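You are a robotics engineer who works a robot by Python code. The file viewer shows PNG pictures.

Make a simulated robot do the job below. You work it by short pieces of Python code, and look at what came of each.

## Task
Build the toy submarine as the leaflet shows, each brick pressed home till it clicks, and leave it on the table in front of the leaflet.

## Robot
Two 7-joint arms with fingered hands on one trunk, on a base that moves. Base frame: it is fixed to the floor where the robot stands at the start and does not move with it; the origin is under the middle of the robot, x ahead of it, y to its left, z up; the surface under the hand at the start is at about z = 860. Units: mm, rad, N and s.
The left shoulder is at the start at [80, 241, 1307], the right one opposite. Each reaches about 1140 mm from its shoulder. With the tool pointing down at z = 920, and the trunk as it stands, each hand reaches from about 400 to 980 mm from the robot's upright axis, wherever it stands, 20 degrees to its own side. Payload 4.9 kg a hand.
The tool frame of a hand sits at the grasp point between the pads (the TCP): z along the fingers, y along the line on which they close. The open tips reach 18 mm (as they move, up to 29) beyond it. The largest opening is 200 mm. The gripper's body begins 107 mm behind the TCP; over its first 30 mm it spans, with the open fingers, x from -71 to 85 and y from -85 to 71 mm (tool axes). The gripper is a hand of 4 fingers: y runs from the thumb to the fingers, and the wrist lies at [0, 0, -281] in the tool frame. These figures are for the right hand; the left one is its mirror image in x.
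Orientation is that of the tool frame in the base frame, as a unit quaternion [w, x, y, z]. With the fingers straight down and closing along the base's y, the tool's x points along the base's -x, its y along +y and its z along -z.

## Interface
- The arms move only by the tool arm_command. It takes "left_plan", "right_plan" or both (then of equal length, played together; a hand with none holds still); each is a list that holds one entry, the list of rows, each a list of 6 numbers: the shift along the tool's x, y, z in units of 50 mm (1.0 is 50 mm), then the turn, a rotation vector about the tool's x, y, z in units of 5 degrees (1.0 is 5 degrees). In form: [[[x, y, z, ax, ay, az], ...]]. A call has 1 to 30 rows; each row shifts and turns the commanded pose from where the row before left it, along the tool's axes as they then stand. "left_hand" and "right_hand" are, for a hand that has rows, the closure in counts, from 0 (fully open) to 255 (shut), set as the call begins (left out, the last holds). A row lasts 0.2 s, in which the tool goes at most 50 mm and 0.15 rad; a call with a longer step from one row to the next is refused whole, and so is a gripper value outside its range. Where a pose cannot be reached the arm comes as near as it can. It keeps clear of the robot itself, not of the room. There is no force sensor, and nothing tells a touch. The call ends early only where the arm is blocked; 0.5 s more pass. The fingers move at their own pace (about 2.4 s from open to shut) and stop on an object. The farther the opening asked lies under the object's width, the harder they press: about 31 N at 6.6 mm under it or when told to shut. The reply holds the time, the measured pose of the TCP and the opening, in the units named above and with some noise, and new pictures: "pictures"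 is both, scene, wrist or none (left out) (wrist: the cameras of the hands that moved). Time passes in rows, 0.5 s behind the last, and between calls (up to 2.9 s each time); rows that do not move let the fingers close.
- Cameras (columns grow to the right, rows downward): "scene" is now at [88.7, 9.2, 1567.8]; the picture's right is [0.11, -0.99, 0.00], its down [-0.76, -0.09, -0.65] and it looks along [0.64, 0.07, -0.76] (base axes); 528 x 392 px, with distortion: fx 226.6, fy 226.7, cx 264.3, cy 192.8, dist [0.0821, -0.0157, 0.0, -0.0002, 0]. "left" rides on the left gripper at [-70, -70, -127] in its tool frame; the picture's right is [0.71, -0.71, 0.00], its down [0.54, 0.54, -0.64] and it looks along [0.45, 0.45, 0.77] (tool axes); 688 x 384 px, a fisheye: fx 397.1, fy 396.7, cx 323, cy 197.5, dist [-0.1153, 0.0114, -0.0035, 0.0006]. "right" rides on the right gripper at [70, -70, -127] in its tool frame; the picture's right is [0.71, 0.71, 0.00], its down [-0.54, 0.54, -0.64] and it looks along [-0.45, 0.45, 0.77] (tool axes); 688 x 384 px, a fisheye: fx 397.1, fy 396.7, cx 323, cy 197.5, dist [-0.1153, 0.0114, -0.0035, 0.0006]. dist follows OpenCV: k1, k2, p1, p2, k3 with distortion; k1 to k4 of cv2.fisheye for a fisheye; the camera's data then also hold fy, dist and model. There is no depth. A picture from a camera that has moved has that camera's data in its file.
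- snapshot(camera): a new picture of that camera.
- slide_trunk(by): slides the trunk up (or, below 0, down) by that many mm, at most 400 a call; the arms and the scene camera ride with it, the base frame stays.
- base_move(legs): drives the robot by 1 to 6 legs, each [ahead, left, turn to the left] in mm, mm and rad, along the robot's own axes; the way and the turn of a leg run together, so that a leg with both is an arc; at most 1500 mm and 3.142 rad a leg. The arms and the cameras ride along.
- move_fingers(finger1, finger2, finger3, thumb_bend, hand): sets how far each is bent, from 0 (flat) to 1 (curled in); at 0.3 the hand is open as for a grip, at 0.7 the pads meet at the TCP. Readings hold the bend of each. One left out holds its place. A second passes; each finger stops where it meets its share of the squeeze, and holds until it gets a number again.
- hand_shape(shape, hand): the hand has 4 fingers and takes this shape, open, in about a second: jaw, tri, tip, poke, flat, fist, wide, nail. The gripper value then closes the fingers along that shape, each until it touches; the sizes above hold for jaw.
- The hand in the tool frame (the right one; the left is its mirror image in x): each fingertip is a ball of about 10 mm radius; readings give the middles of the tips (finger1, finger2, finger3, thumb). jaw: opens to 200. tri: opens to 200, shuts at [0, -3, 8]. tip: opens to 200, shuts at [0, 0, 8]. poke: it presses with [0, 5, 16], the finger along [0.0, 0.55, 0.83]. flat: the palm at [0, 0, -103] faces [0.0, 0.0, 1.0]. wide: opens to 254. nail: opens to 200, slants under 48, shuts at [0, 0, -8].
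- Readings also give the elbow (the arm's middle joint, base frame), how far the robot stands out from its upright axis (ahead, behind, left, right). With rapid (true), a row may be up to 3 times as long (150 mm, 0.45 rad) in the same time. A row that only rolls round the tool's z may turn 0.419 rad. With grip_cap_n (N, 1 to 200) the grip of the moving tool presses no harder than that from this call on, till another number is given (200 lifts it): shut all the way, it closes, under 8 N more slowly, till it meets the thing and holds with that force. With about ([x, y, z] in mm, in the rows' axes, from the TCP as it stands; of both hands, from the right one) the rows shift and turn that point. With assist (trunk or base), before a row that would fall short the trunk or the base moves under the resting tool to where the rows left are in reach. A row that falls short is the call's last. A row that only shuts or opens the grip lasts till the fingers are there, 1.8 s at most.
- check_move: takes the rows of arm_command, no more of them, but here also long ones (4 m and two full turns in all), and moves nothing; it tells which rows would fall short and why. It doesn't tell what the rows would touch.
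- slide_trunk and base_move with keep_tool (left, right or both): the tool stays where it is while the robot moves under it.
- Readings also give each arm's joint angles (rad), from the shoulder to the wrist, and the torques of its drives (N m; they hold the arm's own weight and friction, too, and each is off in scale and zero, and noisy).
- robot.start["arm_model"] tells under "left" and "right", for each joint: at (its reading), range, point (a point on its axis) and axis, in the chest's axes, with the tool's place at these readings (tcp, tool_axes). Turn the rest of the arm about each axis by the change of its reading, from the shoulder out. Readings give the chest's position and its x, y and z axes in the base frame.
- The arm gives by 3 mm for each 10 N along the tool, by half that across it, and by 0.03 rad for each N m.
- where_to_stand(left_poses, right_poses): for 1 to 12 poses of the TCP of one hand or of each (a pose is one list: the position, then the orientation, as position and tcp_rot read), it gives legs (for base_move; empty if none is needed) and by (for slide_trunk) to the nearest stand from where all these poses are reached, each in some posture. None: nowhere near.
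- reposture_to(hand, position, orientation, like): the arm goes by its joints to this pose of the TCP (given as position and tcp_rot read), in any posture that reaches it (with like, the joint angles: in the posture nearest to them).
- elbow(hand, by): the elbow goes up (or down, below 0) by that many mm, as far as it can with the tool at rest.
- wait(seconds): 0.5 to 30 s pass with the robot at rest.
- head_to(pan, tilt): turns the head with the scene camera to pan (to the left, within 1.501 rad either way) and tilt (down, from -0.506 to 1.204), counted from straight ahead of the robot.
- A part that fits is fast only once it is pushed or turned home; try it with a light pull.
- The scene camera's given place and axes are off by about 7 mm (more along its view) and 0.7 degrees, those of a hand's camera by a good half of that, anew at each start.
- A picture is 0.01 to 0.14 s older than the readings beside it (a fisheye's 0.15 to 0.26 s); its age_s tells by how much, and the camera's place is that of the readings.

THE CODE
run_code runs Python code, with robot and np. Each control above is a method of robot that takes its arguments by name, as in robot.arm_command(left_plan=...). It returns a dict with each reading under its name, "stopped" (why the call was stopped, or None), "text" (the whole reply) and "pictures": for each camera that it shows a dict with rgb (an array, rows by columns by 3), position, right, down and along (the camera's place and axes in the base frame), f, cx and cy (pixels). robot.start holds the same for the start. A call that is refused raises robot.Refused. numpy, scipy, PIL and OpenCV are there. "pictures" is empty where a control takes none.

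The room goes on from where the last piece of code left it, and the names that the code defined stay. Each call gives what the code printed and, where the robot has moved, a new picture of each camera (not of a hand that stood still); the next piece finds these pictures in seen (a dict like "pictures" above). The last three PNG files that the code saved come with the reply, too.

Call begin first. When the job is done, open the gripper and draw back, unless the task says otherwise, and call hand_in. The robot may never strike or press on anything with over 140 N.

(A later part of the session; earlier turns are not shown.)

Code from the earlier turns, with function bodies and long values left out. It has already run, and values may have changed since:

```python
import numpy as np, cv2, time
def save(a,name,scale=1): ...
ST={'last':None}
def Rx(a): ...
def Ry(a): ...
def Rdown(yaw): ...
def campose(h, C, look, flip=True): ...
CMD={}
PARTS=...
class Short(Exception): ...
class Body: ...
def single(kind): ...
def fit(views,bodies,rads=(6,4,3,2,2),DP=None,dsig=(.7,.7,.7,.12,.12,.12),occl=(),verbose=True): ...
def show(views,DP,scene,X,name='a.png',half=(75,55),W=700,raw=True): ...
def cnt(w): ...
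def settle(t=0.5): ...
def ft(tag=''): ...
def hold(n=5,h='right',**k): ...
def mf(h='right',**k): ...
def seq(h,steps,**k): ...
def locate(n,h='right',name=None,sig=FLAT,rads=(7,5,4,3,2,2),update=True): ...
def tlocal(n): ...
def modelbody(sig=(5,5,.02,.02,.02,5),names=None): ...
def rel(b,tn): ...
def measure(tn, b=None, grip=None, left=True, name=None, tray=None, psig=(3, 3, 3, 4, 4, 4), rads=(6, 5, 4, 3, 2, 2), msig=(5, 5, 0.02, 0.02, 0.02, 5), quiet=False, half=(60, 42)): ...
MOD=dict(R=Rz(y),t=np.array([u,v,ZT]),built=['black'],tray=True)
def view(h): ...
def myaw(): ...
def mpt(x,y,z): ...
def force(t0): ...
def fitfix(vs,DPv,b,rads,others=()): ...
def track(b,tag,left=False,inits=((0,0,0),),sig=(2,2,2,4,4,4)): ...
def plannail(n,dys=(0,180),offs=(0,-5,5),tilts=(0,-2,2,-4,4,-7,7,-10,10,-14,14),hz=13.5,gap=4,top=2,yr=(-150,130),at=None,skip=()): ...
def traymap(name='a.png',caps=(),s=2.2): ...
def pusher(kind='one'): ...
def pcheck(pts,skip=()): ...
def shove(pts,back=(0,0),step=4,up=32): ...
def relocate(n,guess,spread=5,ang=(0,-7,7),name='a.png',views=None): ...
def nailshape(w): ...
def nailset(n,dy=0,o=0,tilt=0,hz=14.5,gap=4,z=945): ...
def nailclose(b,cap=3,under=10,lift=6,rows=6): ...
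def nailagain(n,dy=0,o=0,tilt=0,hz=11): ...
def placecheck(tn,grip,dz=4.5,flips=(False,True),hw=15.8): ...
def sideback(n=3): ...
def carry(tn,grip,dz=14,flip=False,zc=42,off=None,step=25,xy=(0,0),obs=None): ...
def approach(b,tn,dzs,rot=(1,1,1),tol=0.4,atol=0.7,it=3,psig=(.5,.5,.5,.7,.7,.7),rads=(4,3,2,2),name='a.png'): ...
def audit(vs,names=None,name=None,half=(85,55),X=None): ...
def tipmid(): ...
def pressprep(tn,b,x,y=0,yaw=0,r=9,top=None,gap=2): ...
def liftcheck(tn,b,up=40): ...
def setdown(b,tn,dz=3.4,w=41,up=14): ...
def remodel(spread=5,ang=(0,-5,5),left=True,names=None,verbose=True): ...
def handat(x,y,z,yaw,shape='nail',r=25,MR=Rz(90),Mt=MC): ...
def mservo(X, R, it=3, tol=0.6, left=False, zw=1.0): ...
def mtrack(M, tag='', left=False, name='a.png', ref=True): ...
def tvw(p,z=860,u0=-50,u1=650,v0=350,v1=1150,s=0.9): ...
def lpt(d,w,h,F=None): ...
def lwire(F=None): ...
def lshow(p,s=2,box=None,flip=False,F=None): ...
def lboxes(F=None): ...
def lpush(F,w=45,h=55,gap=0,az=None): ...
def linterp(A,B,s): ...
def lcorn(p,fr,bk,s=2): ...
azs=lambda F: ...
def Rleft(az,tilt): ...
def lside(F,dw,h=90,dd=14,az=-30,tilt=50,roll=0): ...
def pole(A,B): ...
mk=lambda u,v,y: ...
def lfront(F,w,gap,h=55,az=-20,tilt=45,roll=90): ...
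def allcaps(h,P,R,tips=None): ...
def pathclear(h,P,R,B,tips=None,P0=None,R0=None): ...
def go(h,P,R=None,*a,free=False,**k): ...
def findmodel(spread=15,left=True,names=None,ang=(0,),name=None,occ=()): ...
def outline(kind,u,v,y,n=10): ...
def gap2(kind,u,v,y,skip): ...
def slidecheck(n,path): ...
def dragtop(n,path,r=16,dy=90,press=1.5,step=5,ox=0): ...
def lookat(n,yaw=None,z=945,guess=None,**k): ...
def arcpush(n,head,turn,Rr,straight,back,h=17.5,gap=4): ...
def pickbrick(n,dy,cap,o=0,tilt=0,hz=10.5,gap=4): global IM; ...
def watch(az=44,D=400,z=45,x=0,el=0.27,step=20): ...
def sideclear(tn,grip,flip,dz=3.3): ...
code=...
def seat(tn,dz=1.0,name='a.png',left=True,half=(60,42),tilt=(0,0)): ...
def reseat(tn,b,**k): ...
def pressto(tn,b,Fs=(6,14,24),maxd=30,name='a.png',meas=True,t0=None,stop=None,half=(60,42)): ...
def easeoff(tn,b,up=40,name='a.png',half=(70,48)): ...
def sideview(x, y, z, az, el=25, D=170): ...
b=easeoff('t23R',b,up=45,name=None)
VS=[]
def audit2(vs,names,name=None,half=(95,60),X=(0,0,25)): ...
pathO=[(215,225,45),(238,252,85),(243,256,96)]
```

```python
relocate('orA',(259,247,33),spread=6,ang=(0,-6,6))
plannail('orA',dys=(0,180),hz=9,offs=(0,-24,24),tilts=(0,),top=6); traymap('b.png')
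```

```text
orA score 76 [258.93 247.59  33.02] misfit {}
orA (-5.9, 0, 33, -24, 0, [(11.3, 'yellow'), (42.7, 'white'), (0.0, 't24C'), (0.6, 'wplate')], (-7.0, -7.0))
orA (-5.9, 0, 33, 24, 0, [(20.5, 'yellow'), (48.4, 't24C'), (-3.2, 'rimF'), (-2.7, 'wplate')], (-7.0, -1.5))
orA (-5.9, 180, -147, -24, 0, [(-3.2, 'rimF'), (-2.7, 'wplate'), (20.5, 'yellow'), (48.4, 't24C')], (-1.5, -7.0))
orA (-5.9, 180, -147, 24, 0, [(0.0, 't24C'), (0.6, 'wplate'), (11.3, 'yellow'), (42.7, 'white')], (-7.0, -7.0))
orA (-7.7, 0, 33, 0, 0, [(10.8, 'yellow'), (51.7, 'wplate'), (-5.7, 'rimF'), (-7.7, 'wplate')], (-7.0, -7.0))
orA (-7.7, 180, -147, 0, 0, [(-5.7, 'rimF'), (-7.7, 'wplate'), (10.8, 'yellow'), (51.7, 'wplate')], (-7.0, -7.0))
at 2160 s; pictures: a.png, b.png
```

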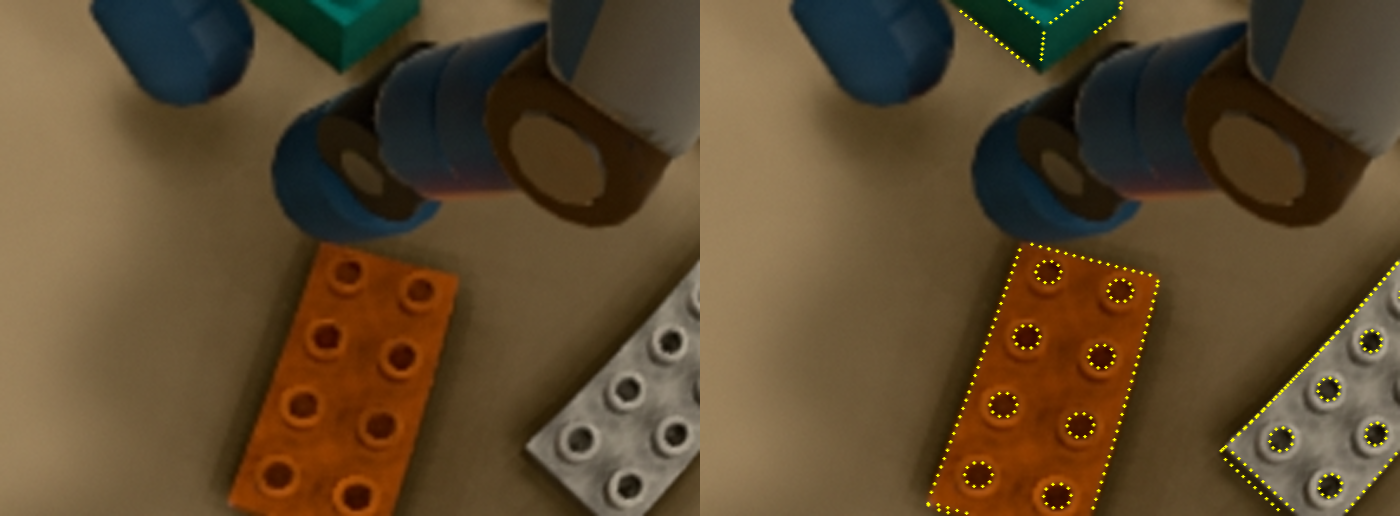

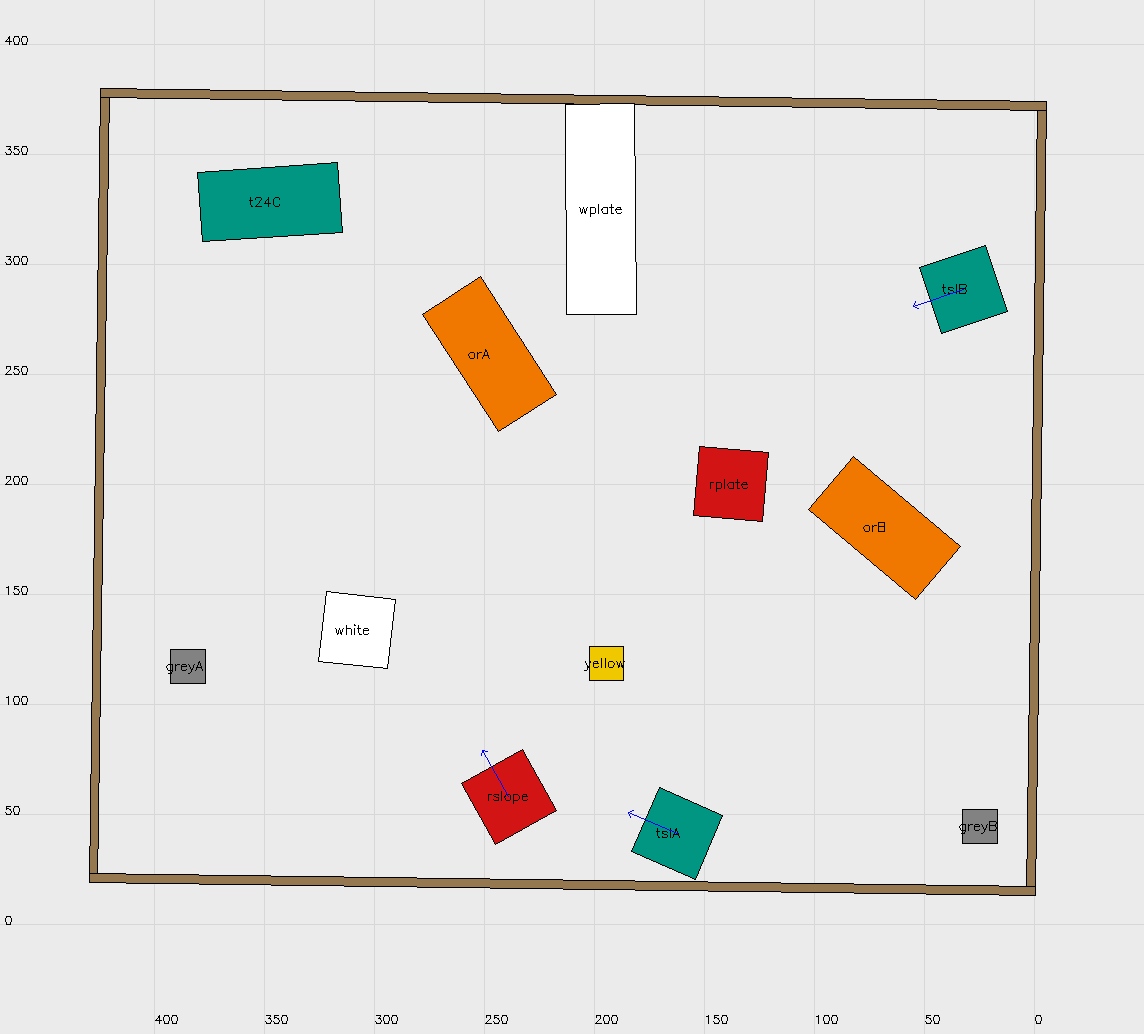

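```python
plannail('orA',dys=(0,),hz=9,offs=(0,-24,24),tilts=(0,),top=3,at=[213,218,33])
pusher(10)
pts,path=arcpush('orA',213,0,0,55,31.8,h=12); pts=[(a,b_,c,d-180) for a,b_,c,d in pts]; pcheck(pts,['orA'])
shove(pts,back=(1.5,1),step=5); lookat('orA',guess=path[-1])
```

```text
orA (-3.5, 0, 33, 0, 0, [(24.9, 'yellow'), (24.0, 'white'), (7.8, 't24C'), (22.5, 'rplate')], (-7.0, -7.0))
orA (-5.9, 0, 33, -24, 0, [(15.9, 'tslA'), (21.5, 'white'), (19.5, 't24C'), (1.0, 'rplate')], (-7.0, -7.0))
orA (-5.9, 0, 33, 24, 0, [(13.2, 'yellow'), (38.4, 'white'), (-0.2, 't24C'), (5.2, 'wplate')], (-7.0, -7.0))
pusher [[139.7, -0.1, -9.8], [0.6, 10.3, 9.2], [-139.6, 0.4, -10.1], [0.5, -10.2, 6.8]]
(297.3, 272.5, 12.0, 33.0) [(35.5, 'rplate'), (3.4, 'orA'), (31.0, 'rimF'), (3.7, 'orA')] left 447
(294.0, 270.4, 12.0, 33.0) [(34.1, 'rplate'), (30.7, 't24C'), (28.3, 'rimF'), (33.6, 'wplate')] left 447
(247.9, 240.4, 12.0, 33.0) [(19.0, 'yellow'), (39.9, 'wplate'), (9.3, 't24C'), (16.3, 'wplate')] left 447
servo 1 true-P [-0.68 -0.54  0.43] [1.22, 24.47, 17.15, 0.03] misfit {}
servo 1 true-P [ 1.7   0.7  -0.45] [1.04, 24.8, 16.89, 0.31] misfit {}
orA score 89 [215.86 219.48  33.1 ] misfit {}
at 2175 s; pictures: scene, right, a.png
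```

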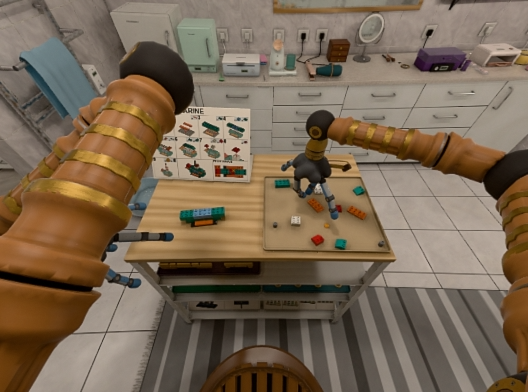

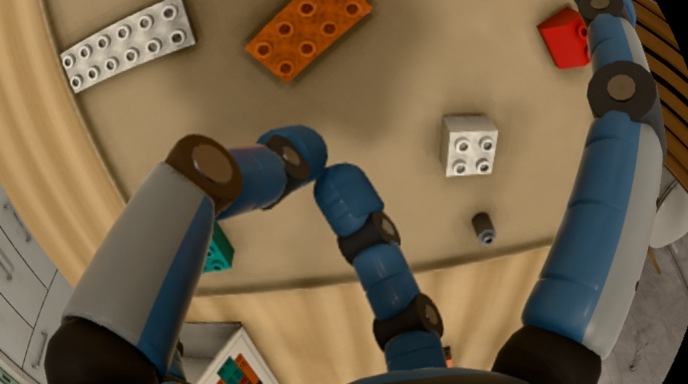

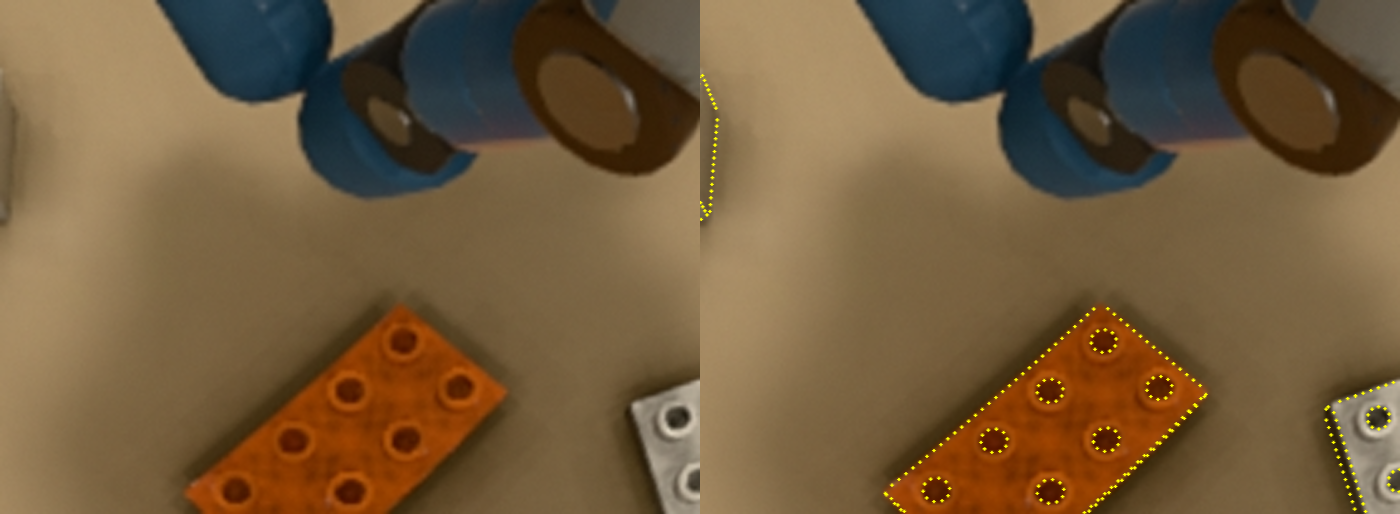

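```python
go('right',CMD['right'][0]*[1,1,0]+[0,0,955],quiet=True)
nailshape(40); ft('nail40'); bd=ST['last']['right_bend']
for d in (0.0,0.02,0.04):
    mf(finger2=bd[1]+d,thumb_bend=bd[3]+d); settle(.5); ft('mf %.2f'%d)
hold(8,hand=cnt(40)); ft('back')
hold(8,hand=cnt(26)); ft('26')
hold(8,hand=cnt(40)); ft('back')
```

```text
nail40 2183.1 nail 40.2 [0.0, 0.67, 0.0, 0.57] [[145.8, 0.3, -12.6], [-0.3, 29.9, -8.5], [-146.2, -0.5, -14.0], [0.4, -29.6, -8.0]]
mf 0.00 2184.9 fingers 134.9 [0.0, 0.72, 0.0, 0.57] [[145.8, 0.3, -12.6], [0.6, 10.1, 1.8], [-146.2, -0.5, -14.0], [-0.4, -32.3, -1.4]]
mf 0.02 2186.7 fingers 136.9 [0.0, 0.69, 0.0, 0.59] [[145.8, 0.3, -12.6], [-0.9, 13.3, 8.7], [-146.2, -0.5, -14.0], [-0.5, -36.8, 8.2]]
mf 0.04 2188.0 fingers 135.9 [0.0, 0.71, 0.0, 0.61] [[145.8, 0.3, -12.6], [-0.1, 9.0, 6.7], [-146.2, -0.5, -14.0], [1.1, -32.4, 8.3]]
back 2189.7 nail 41.1 [0.0, 0.67, 0.0, 0.57] [[145.8, 0.3, -12.6], [0.7, 31.2, -8.4], [-146.2, -0.5, -14.0], [0.3, -30.4, -8.2]]
26 2192.1 nail 25.9 [0.0, 0.71, 0.0, 0.6] [[145.3, 0.5, -12.8], [-0.1, 23.0, -7.7], [-146.2, -0.5, -14.0], [0.1, -23.2, -7.1]]
back 2194.3 nail 39.6 [0.0, 0.67, 0.0, 0.57] [[145.3, 0.5, -12.8], [-0.4, 29.2, -8.2], [-146.2, -0.5, -14.0], [0.4, -30.5, -8.2]]
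at 2194 s; pictures: scene, right
```

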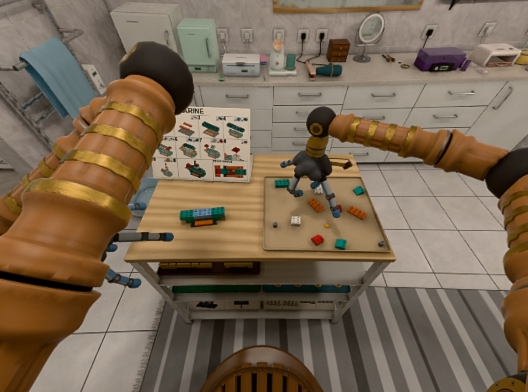

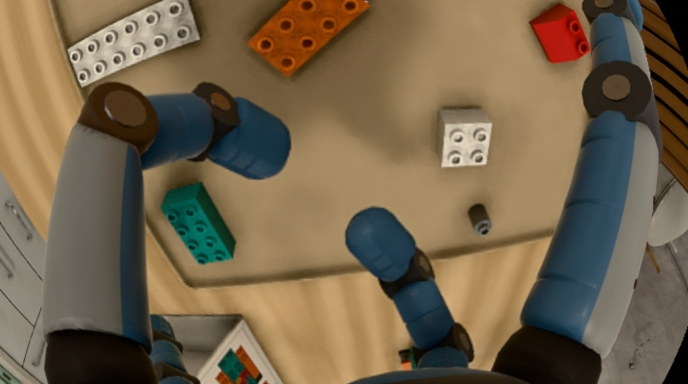

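```python
IM=[]
b=nailset('orA',0,0,0,hz=12)
t0=np.array(ST['last']['right_joint torques'])
for i in range(8):
    go('right',CMD['right'][0]-[0,0,.8],quiet=True); F=force(t0)
    if F>2.2: break
b=track(b,'down F %.1f'%F,sig=(1,1,.3,.5,.5,2))
hold(8,hand=cnt(31.6-10),grip_cap_n=2); b=track(b,'pinch'); ft()
seq('right',[[0,0,3]]*2); b=track(b,'up'); settle(1); b=track(b,'wait'); ft()
save(np.vstack([np.hstack(IM[i:i+2]) for i in (1,3)]),'a.png')
```

```text
fit {('r0', 'orA'): (127, 0.2), ('r0', 'tray'): (490, 0.24)}
orA at [215.78 219.5  865.5 ] [ 0.   -0.   33.09] moved [-0.08  0.02 -0.01] | hand -cmd [-2.58  6.22 -1.27] dp [-1.19 -0.04 -1.02 -0.13 -0.01 -0.03]
servo 1 true-P [ 0.54 -0.56 -0.89] [1.29, 21.43, 17.36, 1.38] misfit {}
servo 2 true-P [-0.39 -0.41  0.12] [1.24, 21.34, 17.15, 1.25] misfit {}
open t 2203.0 sc 88 z 0.0 in tool [-0.47 -0.29  4.07] rot 0 tips [29.2 -8.2] [-30.   -7.1] ball h 11.8 J [21.34, 17.15]
down F 4.7 t 2206.1 sc 87 z 0.0 in tool [-0.45 -0.71  0.56] rot [-0.03  0.04  0.05] tips [29.2 -8.2] [-29.7  -7.7] ball h 8.6 J [20.23, 15.75]
pinch t 2207.8 sc 73 z 0.1 in tool [-0.13 -0.11  0.36] rot [ 0.02 -0.05  0.01] tips [23.5 -8. ] [-23.1  -8.3] ball h 8.6 J [20.52, 15.43]
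 2207.8 nail 28.6 [0.08, 0.7, 0.1, 0.59] [[138.7, -0.6, -8.3], [0.0, 23.5, -8.0], [-137.7, 0.6, -7.6], [0.0, -23.1, -8.3]]
up t 2208.7 sc 66 z 0.0 in tool [-0.25 -0.19  5.58] rot [0.09 0.02 0.04] tips [23.1 -8.9] [-22.6  -7.9] ball h 14.0 J [20.75, 17.27]
wait t 2209.7 sc 68 z -0.1 in tool [-0.39 -0.38  5.74] rot [ 0.14 -0.24  0.01] tips [22.2 -8.4] [-22.6  -7.9] ball h 13.8 J [21.14, 17.01]
 2209.7 nail 24.2 [0.11, 0.71, 0.11, 0.6] [[137.3, 0.4, -5.6], [0.6, 22.2, -8.4], [-136.4, -0.3, -5.9], [0.1, -22.6, -7.9]]
at 2210 s; pictures: scene, right, a.png
```

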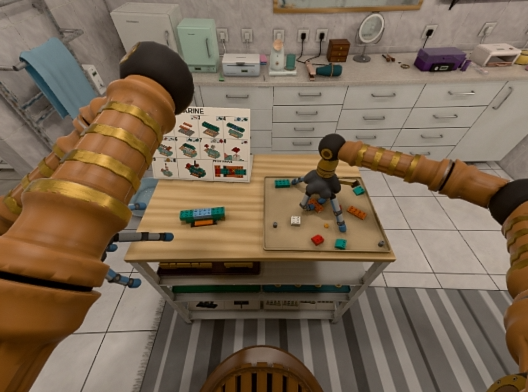

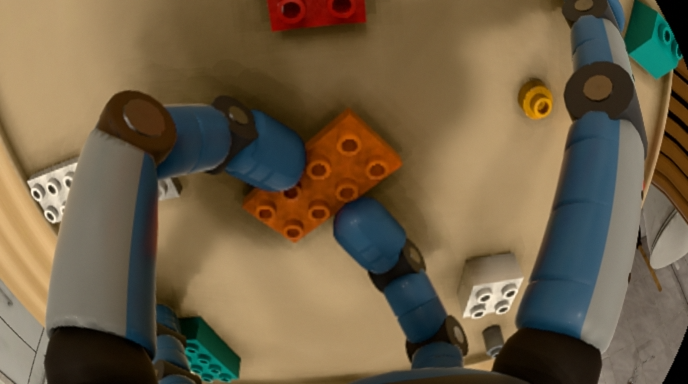

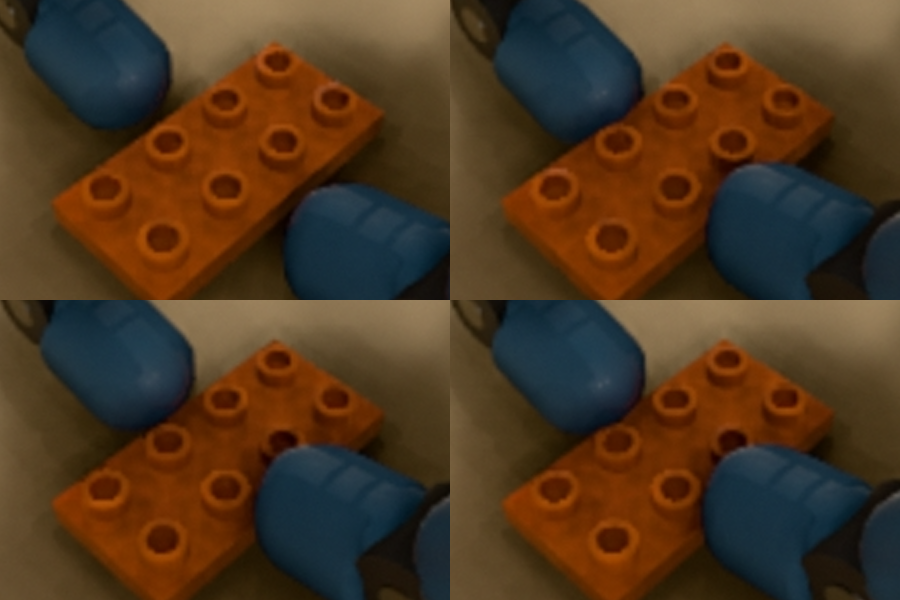

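```python
hold(4,hand=cnt(42),grip_cap_n=200); seq('right',[[0,0,5],[0,0,15],[0,0,20]]); settle(); locate('orA')
plannail('orB',dys=(0,),hz=8.6,offs=(0,-24,24),tilts=(-6,-7,-8,-9,-10),top=6)
```

```text
fit {('r0', 'orA'): (156, 0.24), ('r0', 'tray'): (490, 0.22)}
orA at [215.09 219.82 865.5 ] [ 0.   -0.   33.18] moved [-0.69  0.32  0.09] | hand -cmd [-3.34  4.72 -1.15] dp [-0.51 -0.32 -0.94 -0.08  0.04 -0.01]
orB (3.4, 0, 50, 0, -6, [(10.1, 'rimR'), (33.7, 'rplate'), (7.5, 'wplate'), (20.7, 'rimR')], (7.9, 6.4))
orB (3.3, 0, 50, 0, -7, [(9.4, 'rimR'), (33.8, 'rplate'), (8.7, 'wplate'), (20.5, 'rimR')], (7.1, 8.7))
orB (3.2, 0, 50, 0, -8, [(8.9, 'rimR'), (33.8, 'rplate'), (10.0, 'wplate'), (20.4, 'rimR')], (6.3, 11.0))
orB (3.1, 0, 50, 0, -9, [(8.4, 'rimR'), (33.8, 'rplate'), (11.5, 'wplate'), (20.2, 'rimR')], (5.4, 13.3))
orB (3.0, 0, 50, 0, -10, [(7.9, 'rimR'), (33.8, 'rplate'), (13.1, 'wplate'), (19.9, 'rimR')], (4.7, 15.6))
orB (1.0, 0, 50, -24, -6, [(27.5, 'rimR'), (52.3, 'rimR'), (21.8, 'rplate'), (4.5, 'rimR')], (25.0, 6.4))
at 2213 s; pictures: scene, right
```

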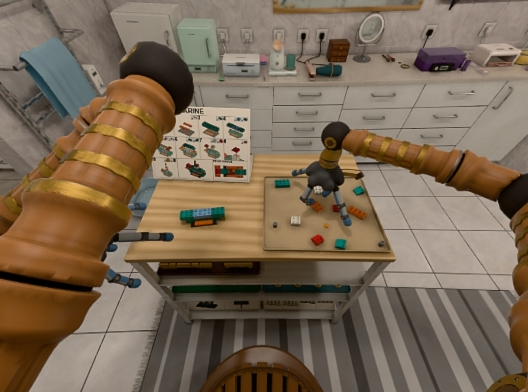

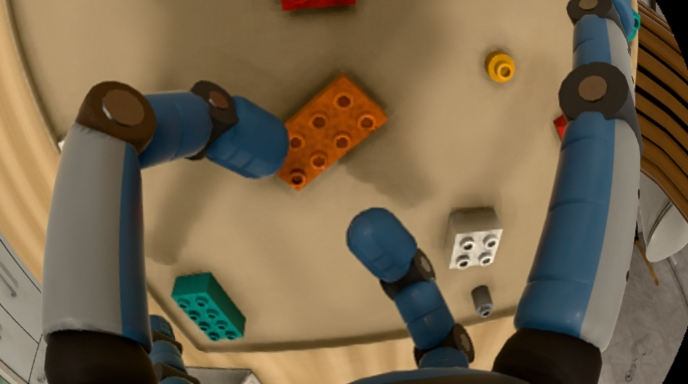

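```python
def nailfloor(b,thr=2.5,n=9):
    t0=np.array(ST['last']['right_joint torques'])
    for i in range(n):
        go('right',CMD['right'][0]-[0,0,.8],quiet=True); F=force(t0)
        if F>thr: break
    ST['t0']=t0; return track(b,'down F %.1f'%F,sig=(1,1,.3,.5,.5,2))
IM=[]
b=nailset('orB',0,-2,-7,hz=12); b=nailfloor(b)
hold(8,hand=cnt(31.6-12),grip_cap_n=3.5); b=track(b,'pinch'); ft()
seq('right',[[0,0,3]]*2); b=track(b,'up'); settle(1); b=track(b,'wait'); ft()
save(np.vstack([np.hstack(IM[i:i+2]) for i in (1,3)]),'a.png')
```

```text
fit {('r0', 'orB'): (171, 0.15), ('r0', 'tray'): (703, 0.22)}
orB at [179.88  67.81 865.5 ] [ 0.    0.   49.54] moved [-0.19 -0.11 -0.11] | hand -cmd [-3.63  5.34  0.35] dp [-0.02 -0.64  0.65 -0.06 -0.01 -0.05]
servo 1 true-P [ 0.03 -0.11 -0.45] [0.99, 20.36, 17.4, 1.66] misfit {}
servo 2 true-P [0.95 0.38 0.03] [1.08, 20.1, 17.26, 2.16] misfit {}
open t 2223.2 sc 91 z 0.1 in tool [0.41 0.53 4.02] rot 0 tips [30.3 -8.2] [-30.2  -7.6] ball h 11.9 J [20.1, 17.26]
down F 5.0 t 2224.7 sc 97 z 0.1 in tool [-0.49  1.37  1.97] rot [-0.   -0.03  0.06] tips [28.9 -7.7] [-30.2  -7.6] ball h 9.6 J [19.14, 15.76]
pinch t 2226.4 sc 75 z -0.0 in tool [-0.78 -0.3   1.4 ] rot [-0.23 -0.14 -0.11] tips [22.8 -8.7] [-23.1  -8.3] ball h 9.7 J [19.44, 16.15]
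 2226.4 nail 28.1 [0.15, 0.71, 0.17, 0.59] [[132.6, 0.0, -2.5], [0.8, 22.8, -8.7], [-128.7, 0.6, -1.0], [-0.9, -23.1, -8.3]]
up t 2227.3 sc 68 z 3.4 in tool [-0.43 -0.14  3.99] rot [-1.75 -0.8  -0.12] tips [22.1 -8.5] [-21.5  -7.9] ball h 15.5 J [19.71, 17.48]
wait t 2228.3 sc 66 z 2.8 in tool [-0.09 -0.51  4.22] rot [ 0.86 -0.37 -0.28] tips [21.9 -8.2] [-21.5  -7.9] ball h 15.0 J [19.94, 17.49]
 2228.3 nail 24.9 [0.17, 0.71, 0.17, 0.6] [[128.5, 0.3, -1.7], [-0.5, 21.9, -8.2], [-128.7, 0.6, -1.0], [-0.5, -21.5, -7.9]]
at 2228 s; pictures: scene, right, a.png
```

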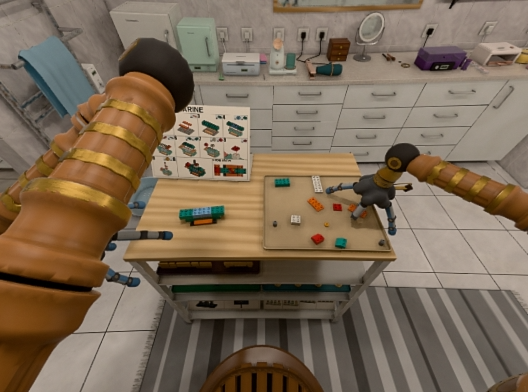

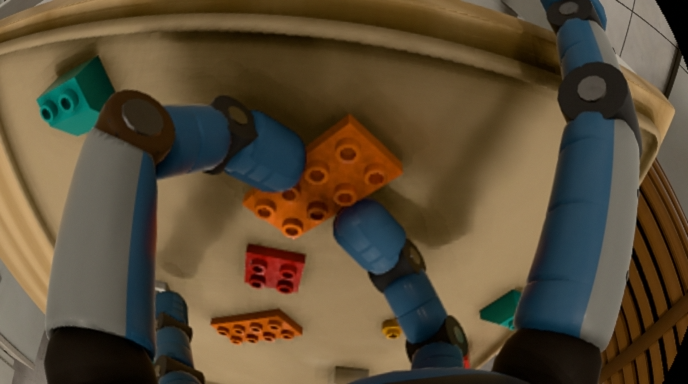

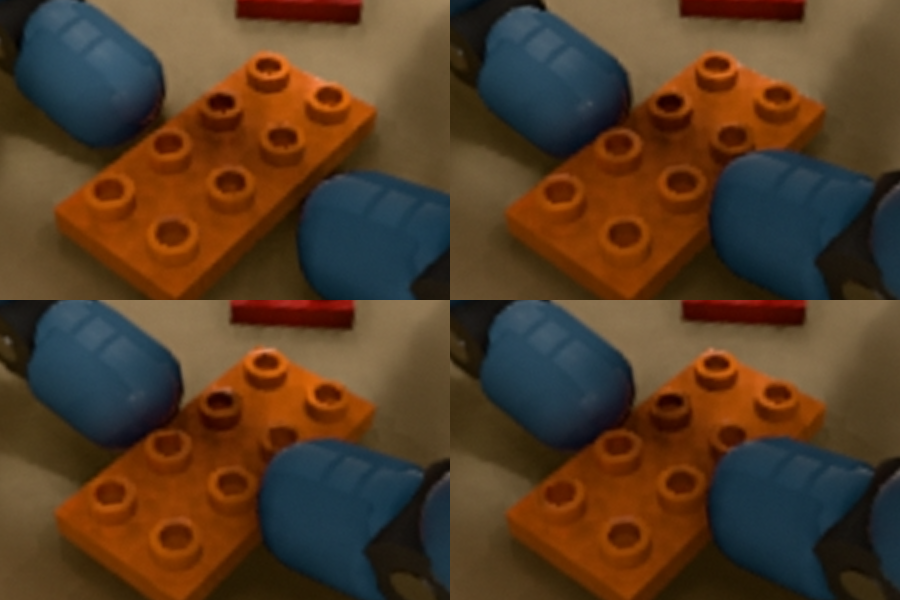

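```python
seq('right',[[0,0,2]])
for i in range(4):
    settle(1.5); b=track(b,'wait')
ft()
```

```text
wait t 2230.3 sc 66 z 4.7 in tool [-0.23 -0.56  4.56] rot [ 0.64 -0.54 -0.28] tips [21.9 -8.2] [-21.5  -7.9] ball h 17.2 J [20.13, 17.36]
wait t 2231.8 sc 69 z 4.8 in tool [-0.13 -0.64  4.42] rot [ 0.7  -0.43 -0.34] tips [21.9 -8.2] [-21.5  -7.9] ball h 17.3 J [19.9, 17.38]
wait t 2233.3 sc 62 z 4.9 in tool [-0.17 -0.79  4.35] rot [-0.75 -0.5  -0.35] tips [21.9 -8.2] [-23.   -7.9] ball h 17.2 J [19.92, 17.38]
wait t 2234.8 sc 61 z 5.0 in tool [-0.15 -0.81  4.31] rot [-0.71 -0.5  -0.33] tips [21.9 -8.2] [-23.   -7.9] ball h 17.2 J [19.85, 17.18]
 2234.8 nail 25.3 [0.17, 0.71, 0.17, 0.6] [[128.5, 0.3, -1.7], [-0.5, 21.9, -8.2], [-128.7, 0.6, -1.0], [0.4, -23.0, -7.9]]
at 2235 s; pictures: scene
```

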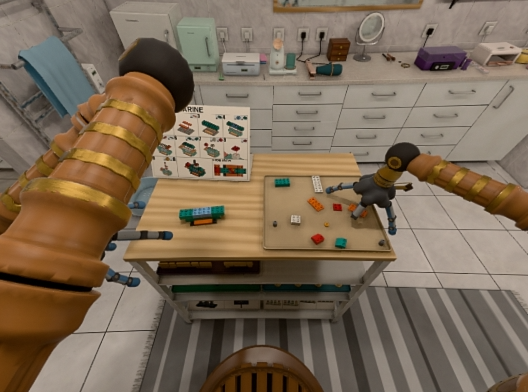

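```python
del PARTS['orB']; placecheck('orF',b.grip,flips=(180,),dz=3.4)
ST['off']=np.array([1,-4.,0]); g0=b.grip
go('right',CMD['right'][0]+[0,0,50],quiet=True,step=8); b=track(b,'up')
watch(58,410,x=15,z=50)
b=carry('orF',b.grip,dz=22,flip=180,zc=80,step=18)
```

```text
orF 180 [-0.88 -6.84  7.21] [[(29.1, 'table'), (0.3, 'Mt23F'), (59.7, 'table'), (1.0, 'MblueF')], [(36.0, 'table'), (0.2, 'Mt23F'), (69.3, 'table'), (1.1, 'MblueF')]]
up t 2236.7 sc 78 z 54.3 in tool [-0.3  -0.71  4.54] rot [-0.76 -0.6  -0.27] tips [21.9 -8.2] [-23.   -7.9] ball h 66.7 J [19.88, 17.64]
left err [0.66 3.01 0.7 ] [(77.1, 'table', 'f1')]
orF off [ 1.87  2.73 21.37] ang [-0.54  0.6   0.37] | in tool [-0.34 -0.78  4.56] | model moved [-0.52 -0.58 -0.09] | J [25.32, 16.97] cmd z-true 0.6
at 2249 s; pictures: scene, right, left, a.png
```

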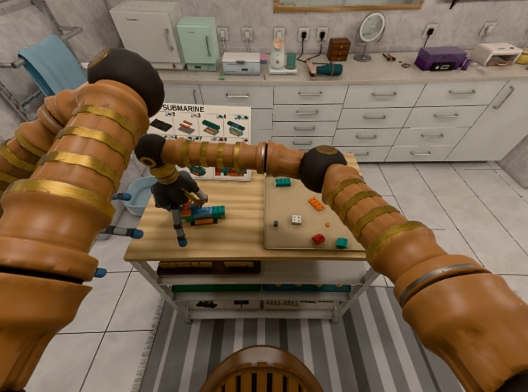

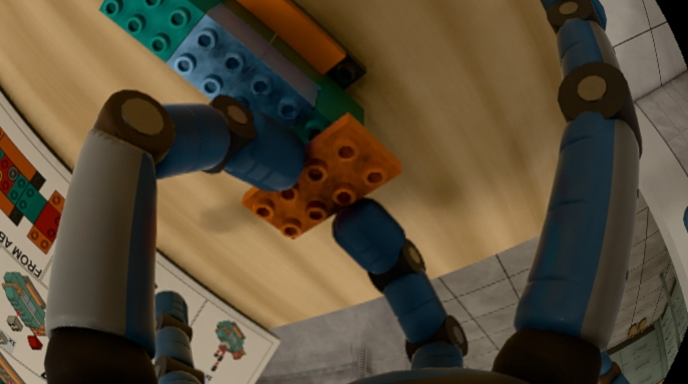

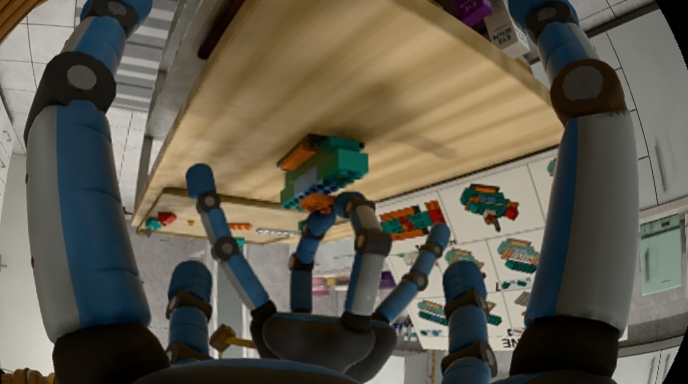

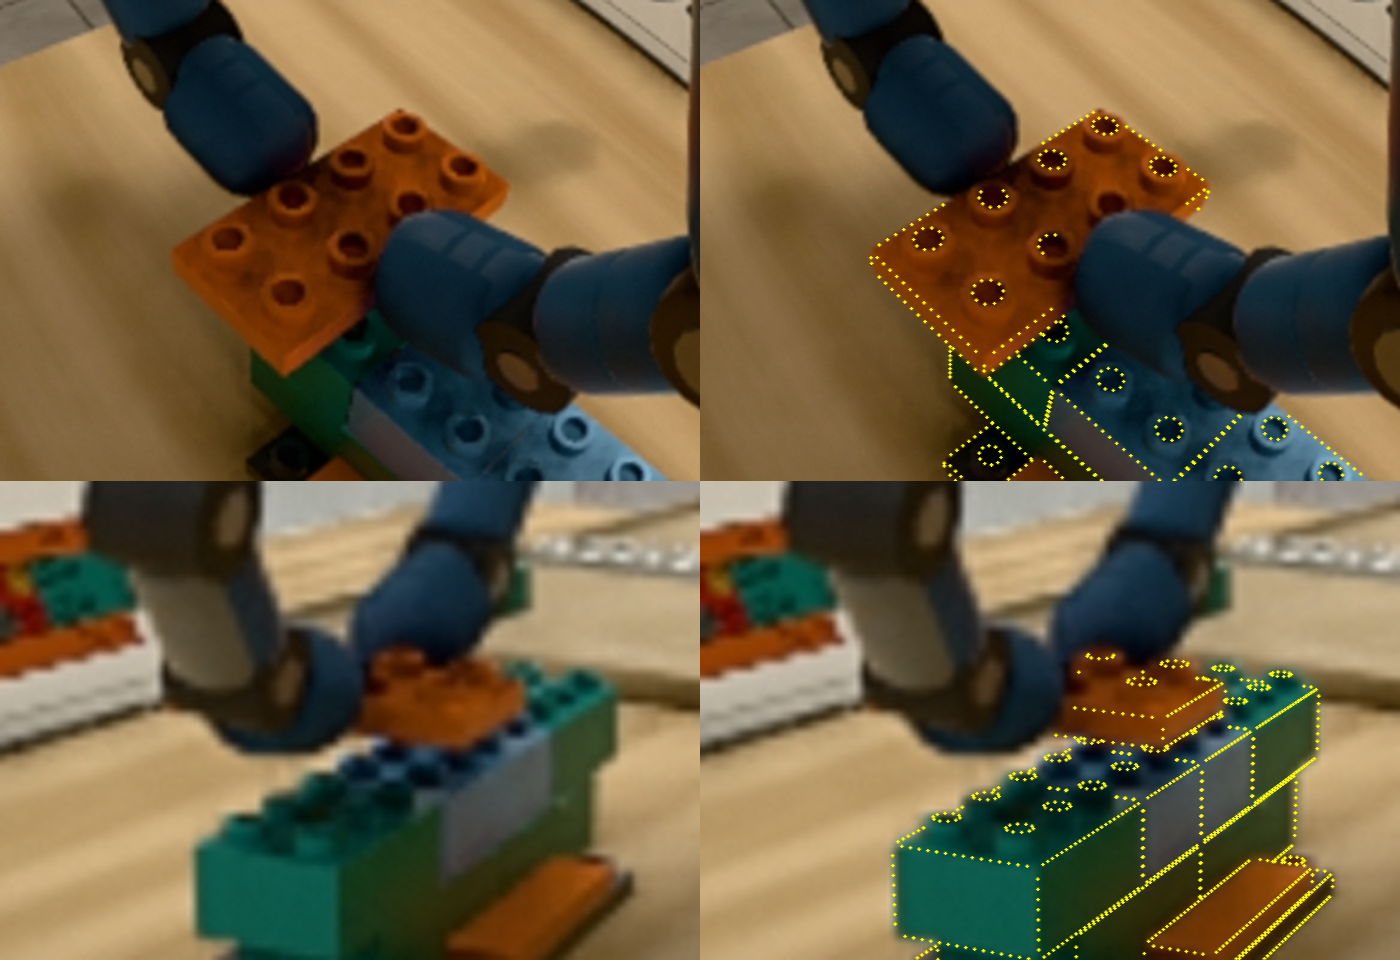

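```python
b=approach(b,'orF',(12,6.2))
t,e=rel(b,'orF'); assert np.abs(t[:2]).max()<0.9 and np.abs(e).max()<1.5
b=setdown(b,'orF',dz=3.5,w=41); ft()
```

```text
orF off [ 0.42  0.82 12.9 ] ang [-0.16  0.19  0.35] | in tool [-0.3  -0.87  4.47] | model moved [0.3  0.01 0.12] | J [24.87, 16.52] cmd z-true -0.2
orF off [-0.49  0.18 12.21] ang [-0.07  0.19 -0.16] | in tool [-0.24 -0.88  4.37] | model moved [ 0.9  -0.7  -0.16] | J [25.04, 16.57] cmd z-true 0.1
orF off [-0.5   0.2  12.29] ang [-0.05  0.19 -0.13] | in tool [-0.21 -0.91  4.31] | model moved [-0.02 -0.02 -0.01] | J [25.2, 16.41] cmd z-true -0.1
orF off [ 0.72 -0.14  7.18] ang [-0.14  1.05 -0.04] | in tool [-0.12 -0.26  4.55] | model moved [-0.39  0.79  0.12] | J [25.07, 16.59] cmd z-true -1.3
orF off [ 0.3  -0.18  5.42] ang [-0.17  0.39  0.2 ] | in tool [-0.21 -0.27  4.65] | model moved [-0.68  0.46 -0.02] | J [24.85, 16.65] cmd z-true -0.2
orF off [ 0.34 -0.22  5.19] ang [-0.15  0.72  0.3 ] | in tool [-0.23 -0.29  4.69] | model moved [ 0.48 -0.05 -0.07] | J [25.13, 16.55] cmd z-true -1.9
orF off [0.18 0.05 3.82] ang [-0.19  1.11  0.11] | in tool [ 1.3  -0.69 18.19] | model moved [ 0.42 -0.7   0.18] | J [24.68, 16.6] cmd z-true -0.2
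 2258.3 nail 41.2 [0.0, 0.67, 0.0, 0.57] [[142.4, -0.4, -11.5], [0.0, 31.2, -7.1], [-146.0, 0.2, -13.0], [-0.4, -29.2, -7.8]]
at 2258 s; pictures: scene, right, a.png
```

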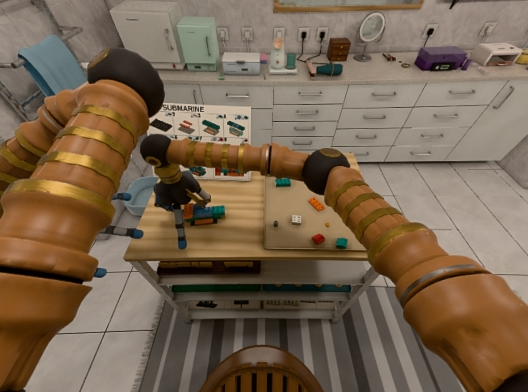

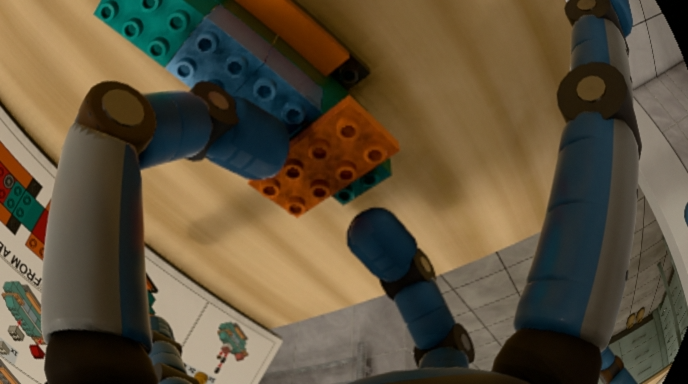

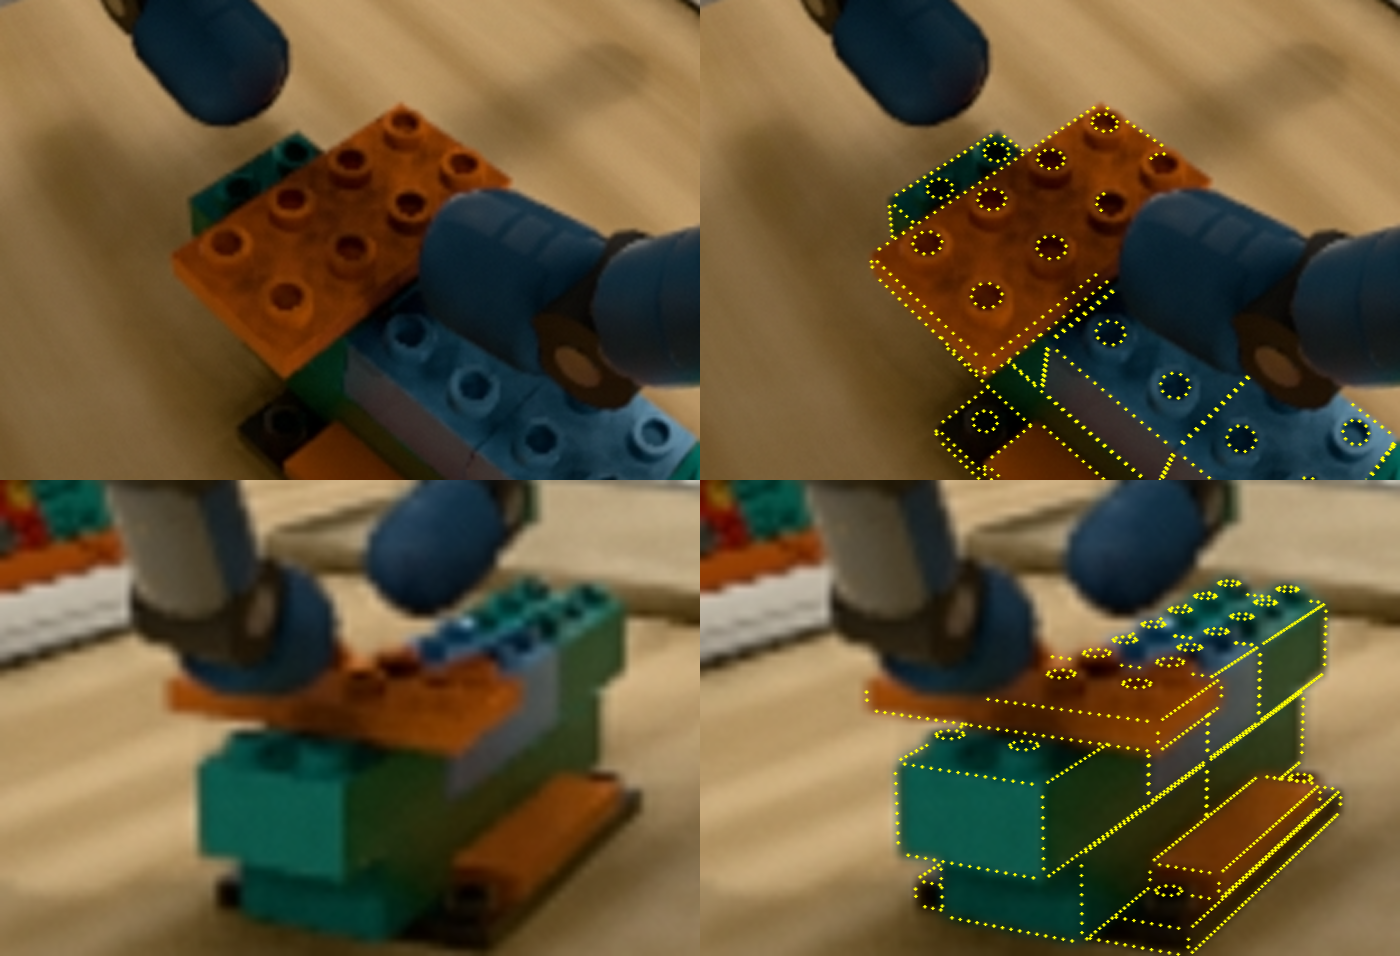

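```python
watch(44,410,x=15,z=50)
b=pressprep('orF',b,47,0,0,r=15)
b=pressto('orF',b,(8,18,28))
```

```text
left err [-1.28  1.54  1.71] [(62.1, 'table', 'th')]
[0.0, 0.68, 0.09, 0.68] f2 [-0.1, 15.0, 8.2] th [0.2, -14.7, 8.4]
orF off [ 0.21 -0.16  3.66] ang [-0.44  2.66 -0.33] | in tool [-1.91  0.18 45.59] | model moved [-0.51  0.7   0.08] | J [26.03, 16.49] cmd z-true 0.5
orF off [ 0.12 -0.16  3.68] ang [-0.51  2.88 -0.45] | in tool [-1.52 -0.1  31.51] | model moved [ 0.53 -0.33  0.05] | J [26.15, 16.59] cmd z-true 0.7
tips at [46.61  0.25 71.69]
orF off [ 0.02 -0.17  3.2 ] ang [-0.43  1.04 -0.42] | in tool [-0.55 -0.66 25.34] | model moved [-0.13 -0.32  0.09] | J [23.87, 14.72] cmd z-true -0.9
   down 8.2 F 6.2 [-0.3  -2.28 -1.87  0.37] tip [47.75  0.75 65.14] [-0.3, -14.1, 8.1]
orF off [-0.29 -0.18  0.29] ang [-0.52  1.05 -0.43] | in tool [ 0.57 -1.13 23.88] | model moved [-1.15 -0.7  -3.12] | J [20.68, 10.75] cmd z-true -3.2
   down 15.0 F 19.5 [-0.79 -5.47 -5.84 -0.1 ] tip [47.84  2.35 61.  ] [-0.2, -13.0, 7.6]
orF off [-0.07 -0.07 -0.15] ang [-0.34  1.02 -0.43] | in tool [ 0.11 -3.85 23.78] | model moved [1.09 1.2  0.8 ] | J [18.01, 6.73] cmd z-true -7.7
   down 20.0 F 32.9 [ 1.74 -8.14 -9.86 -3.66] tip [48.28  1.61 61.48] [-0.3, -16.7, 6.7]
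at 2279 s; pictures: scene, right, left, a.png
```

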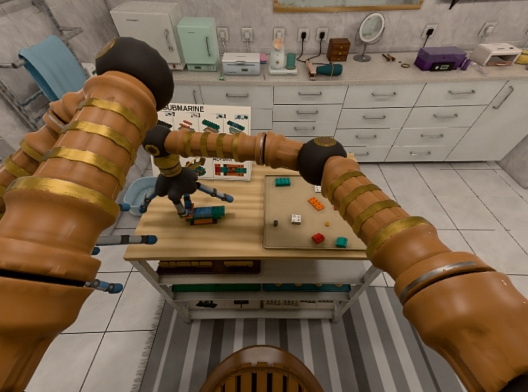

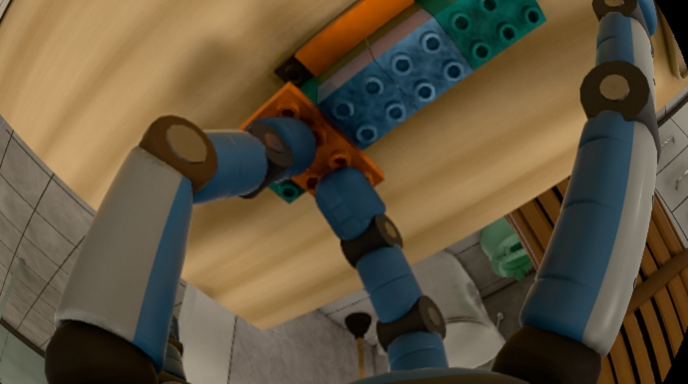

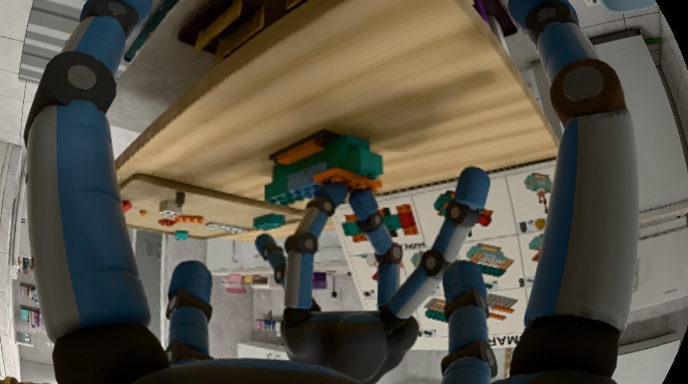

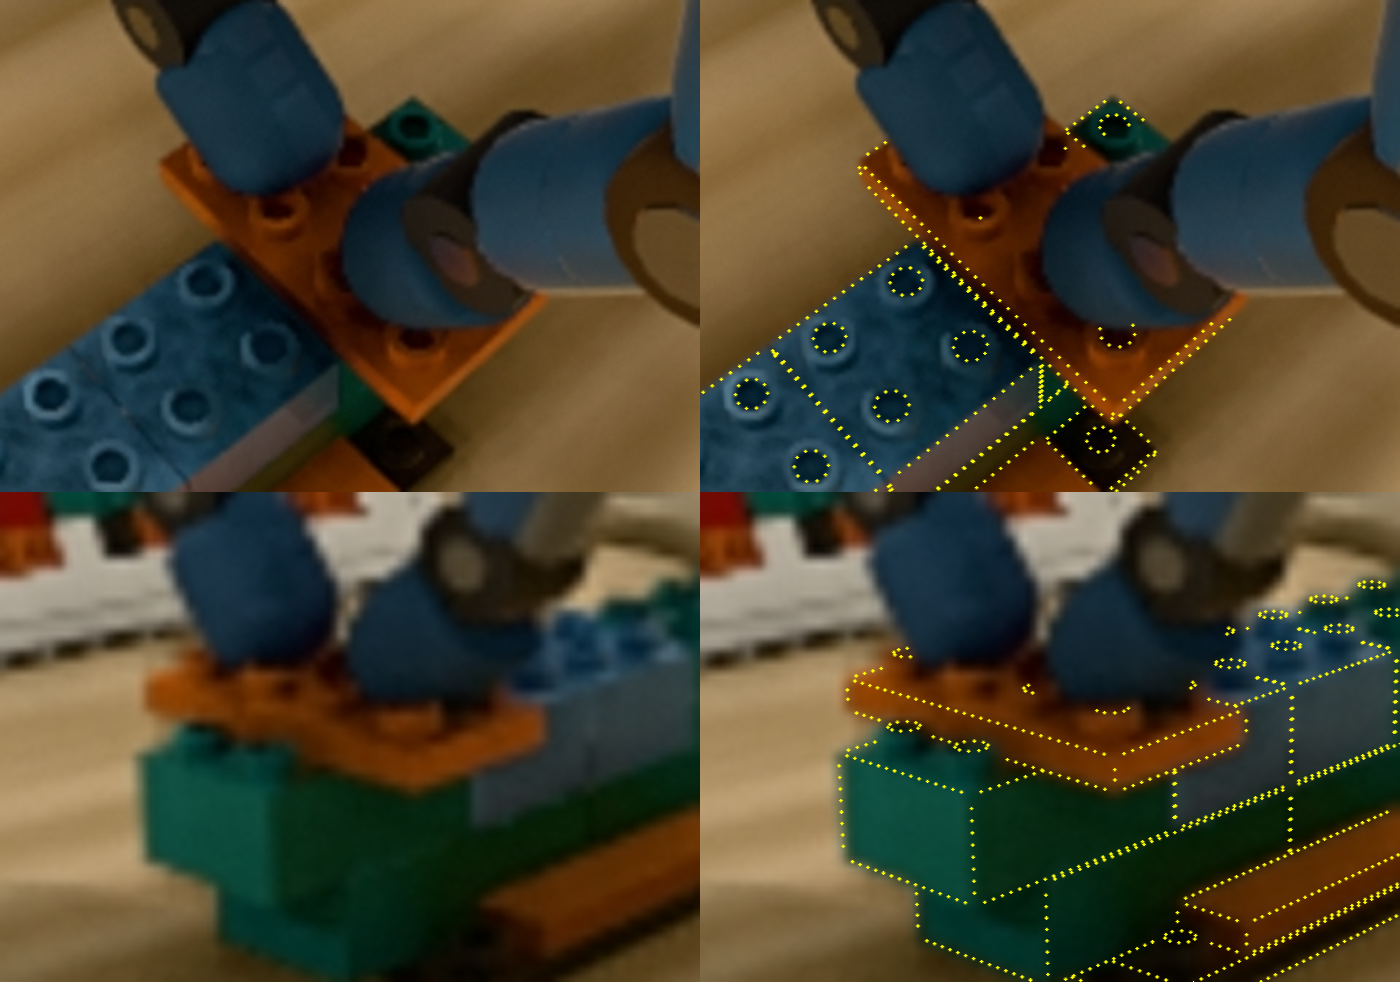

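```python
b=easeoff('orF',b,name=None); vs=findmodel(spread=10); b=seat('orF',0.3); MOD['built'].append('orF')
pts,path=arcpush('orA',213.2,22,150,140,31.8,h=12); slidecheck('orA',path)
plannail('orA',dys=(0,),hz=9,offs=(0,),tilts=(-6,-7,-8,-10),top=3,at=list(path[-1]))
```

```text
orF off [ 0.16 -0.28 -0.03] ang [-0.28  0.65 -0.3 ] | in tool [-0.56 -3.77 68.52] | model moved [ 0.56 -0.37 -0.48] | J [26.04, 16.62] cmd z-true -0.6
model scores [80, 64, 52, 11] final 84 moved [ 0.02 -0.01] at [155.32 652.41 860.77] yaw 94.5
orF off [ 0.15 -0.27 -0.02] ang [-0.2   0.59 -0.27] | in tool [-0.56 -3.78 68.47] | model moved [-0.03  0.06  0.03] | J [26.04, 16.62] cmd z-true -0.6
orA [192.6 201.8  44.2] (14.2, 'rplate')
orA [174.  179.9  55.2] (8.0, 'rplate')
orA [94.1 64.9 55.2] (8.0, 'rplate')
orA (3.4, 0, 55, 0, -6, [(20.5, 'rimR'), (19.7, 'rimN'), (14.8, 'rplate'), (21.0, 'rimR')], (17.7, 6.8))
orA (3.3, 0, 55, 0, -7, [(19.9, 'rimR'), (19.5, 'rimN'), (15.4, 'rplate'), (20.9, 'rimR')], (16.8, 9.1))
orA (3.2, 0, 55, 0, -8, [(19.4, 'rimR'), (19.3, 'rimN'), (16.3, 'rplate'), (20.7, 'rimR')], (16.0, 11.4))
at 2285 s; pictures: scene, right, a.png
```

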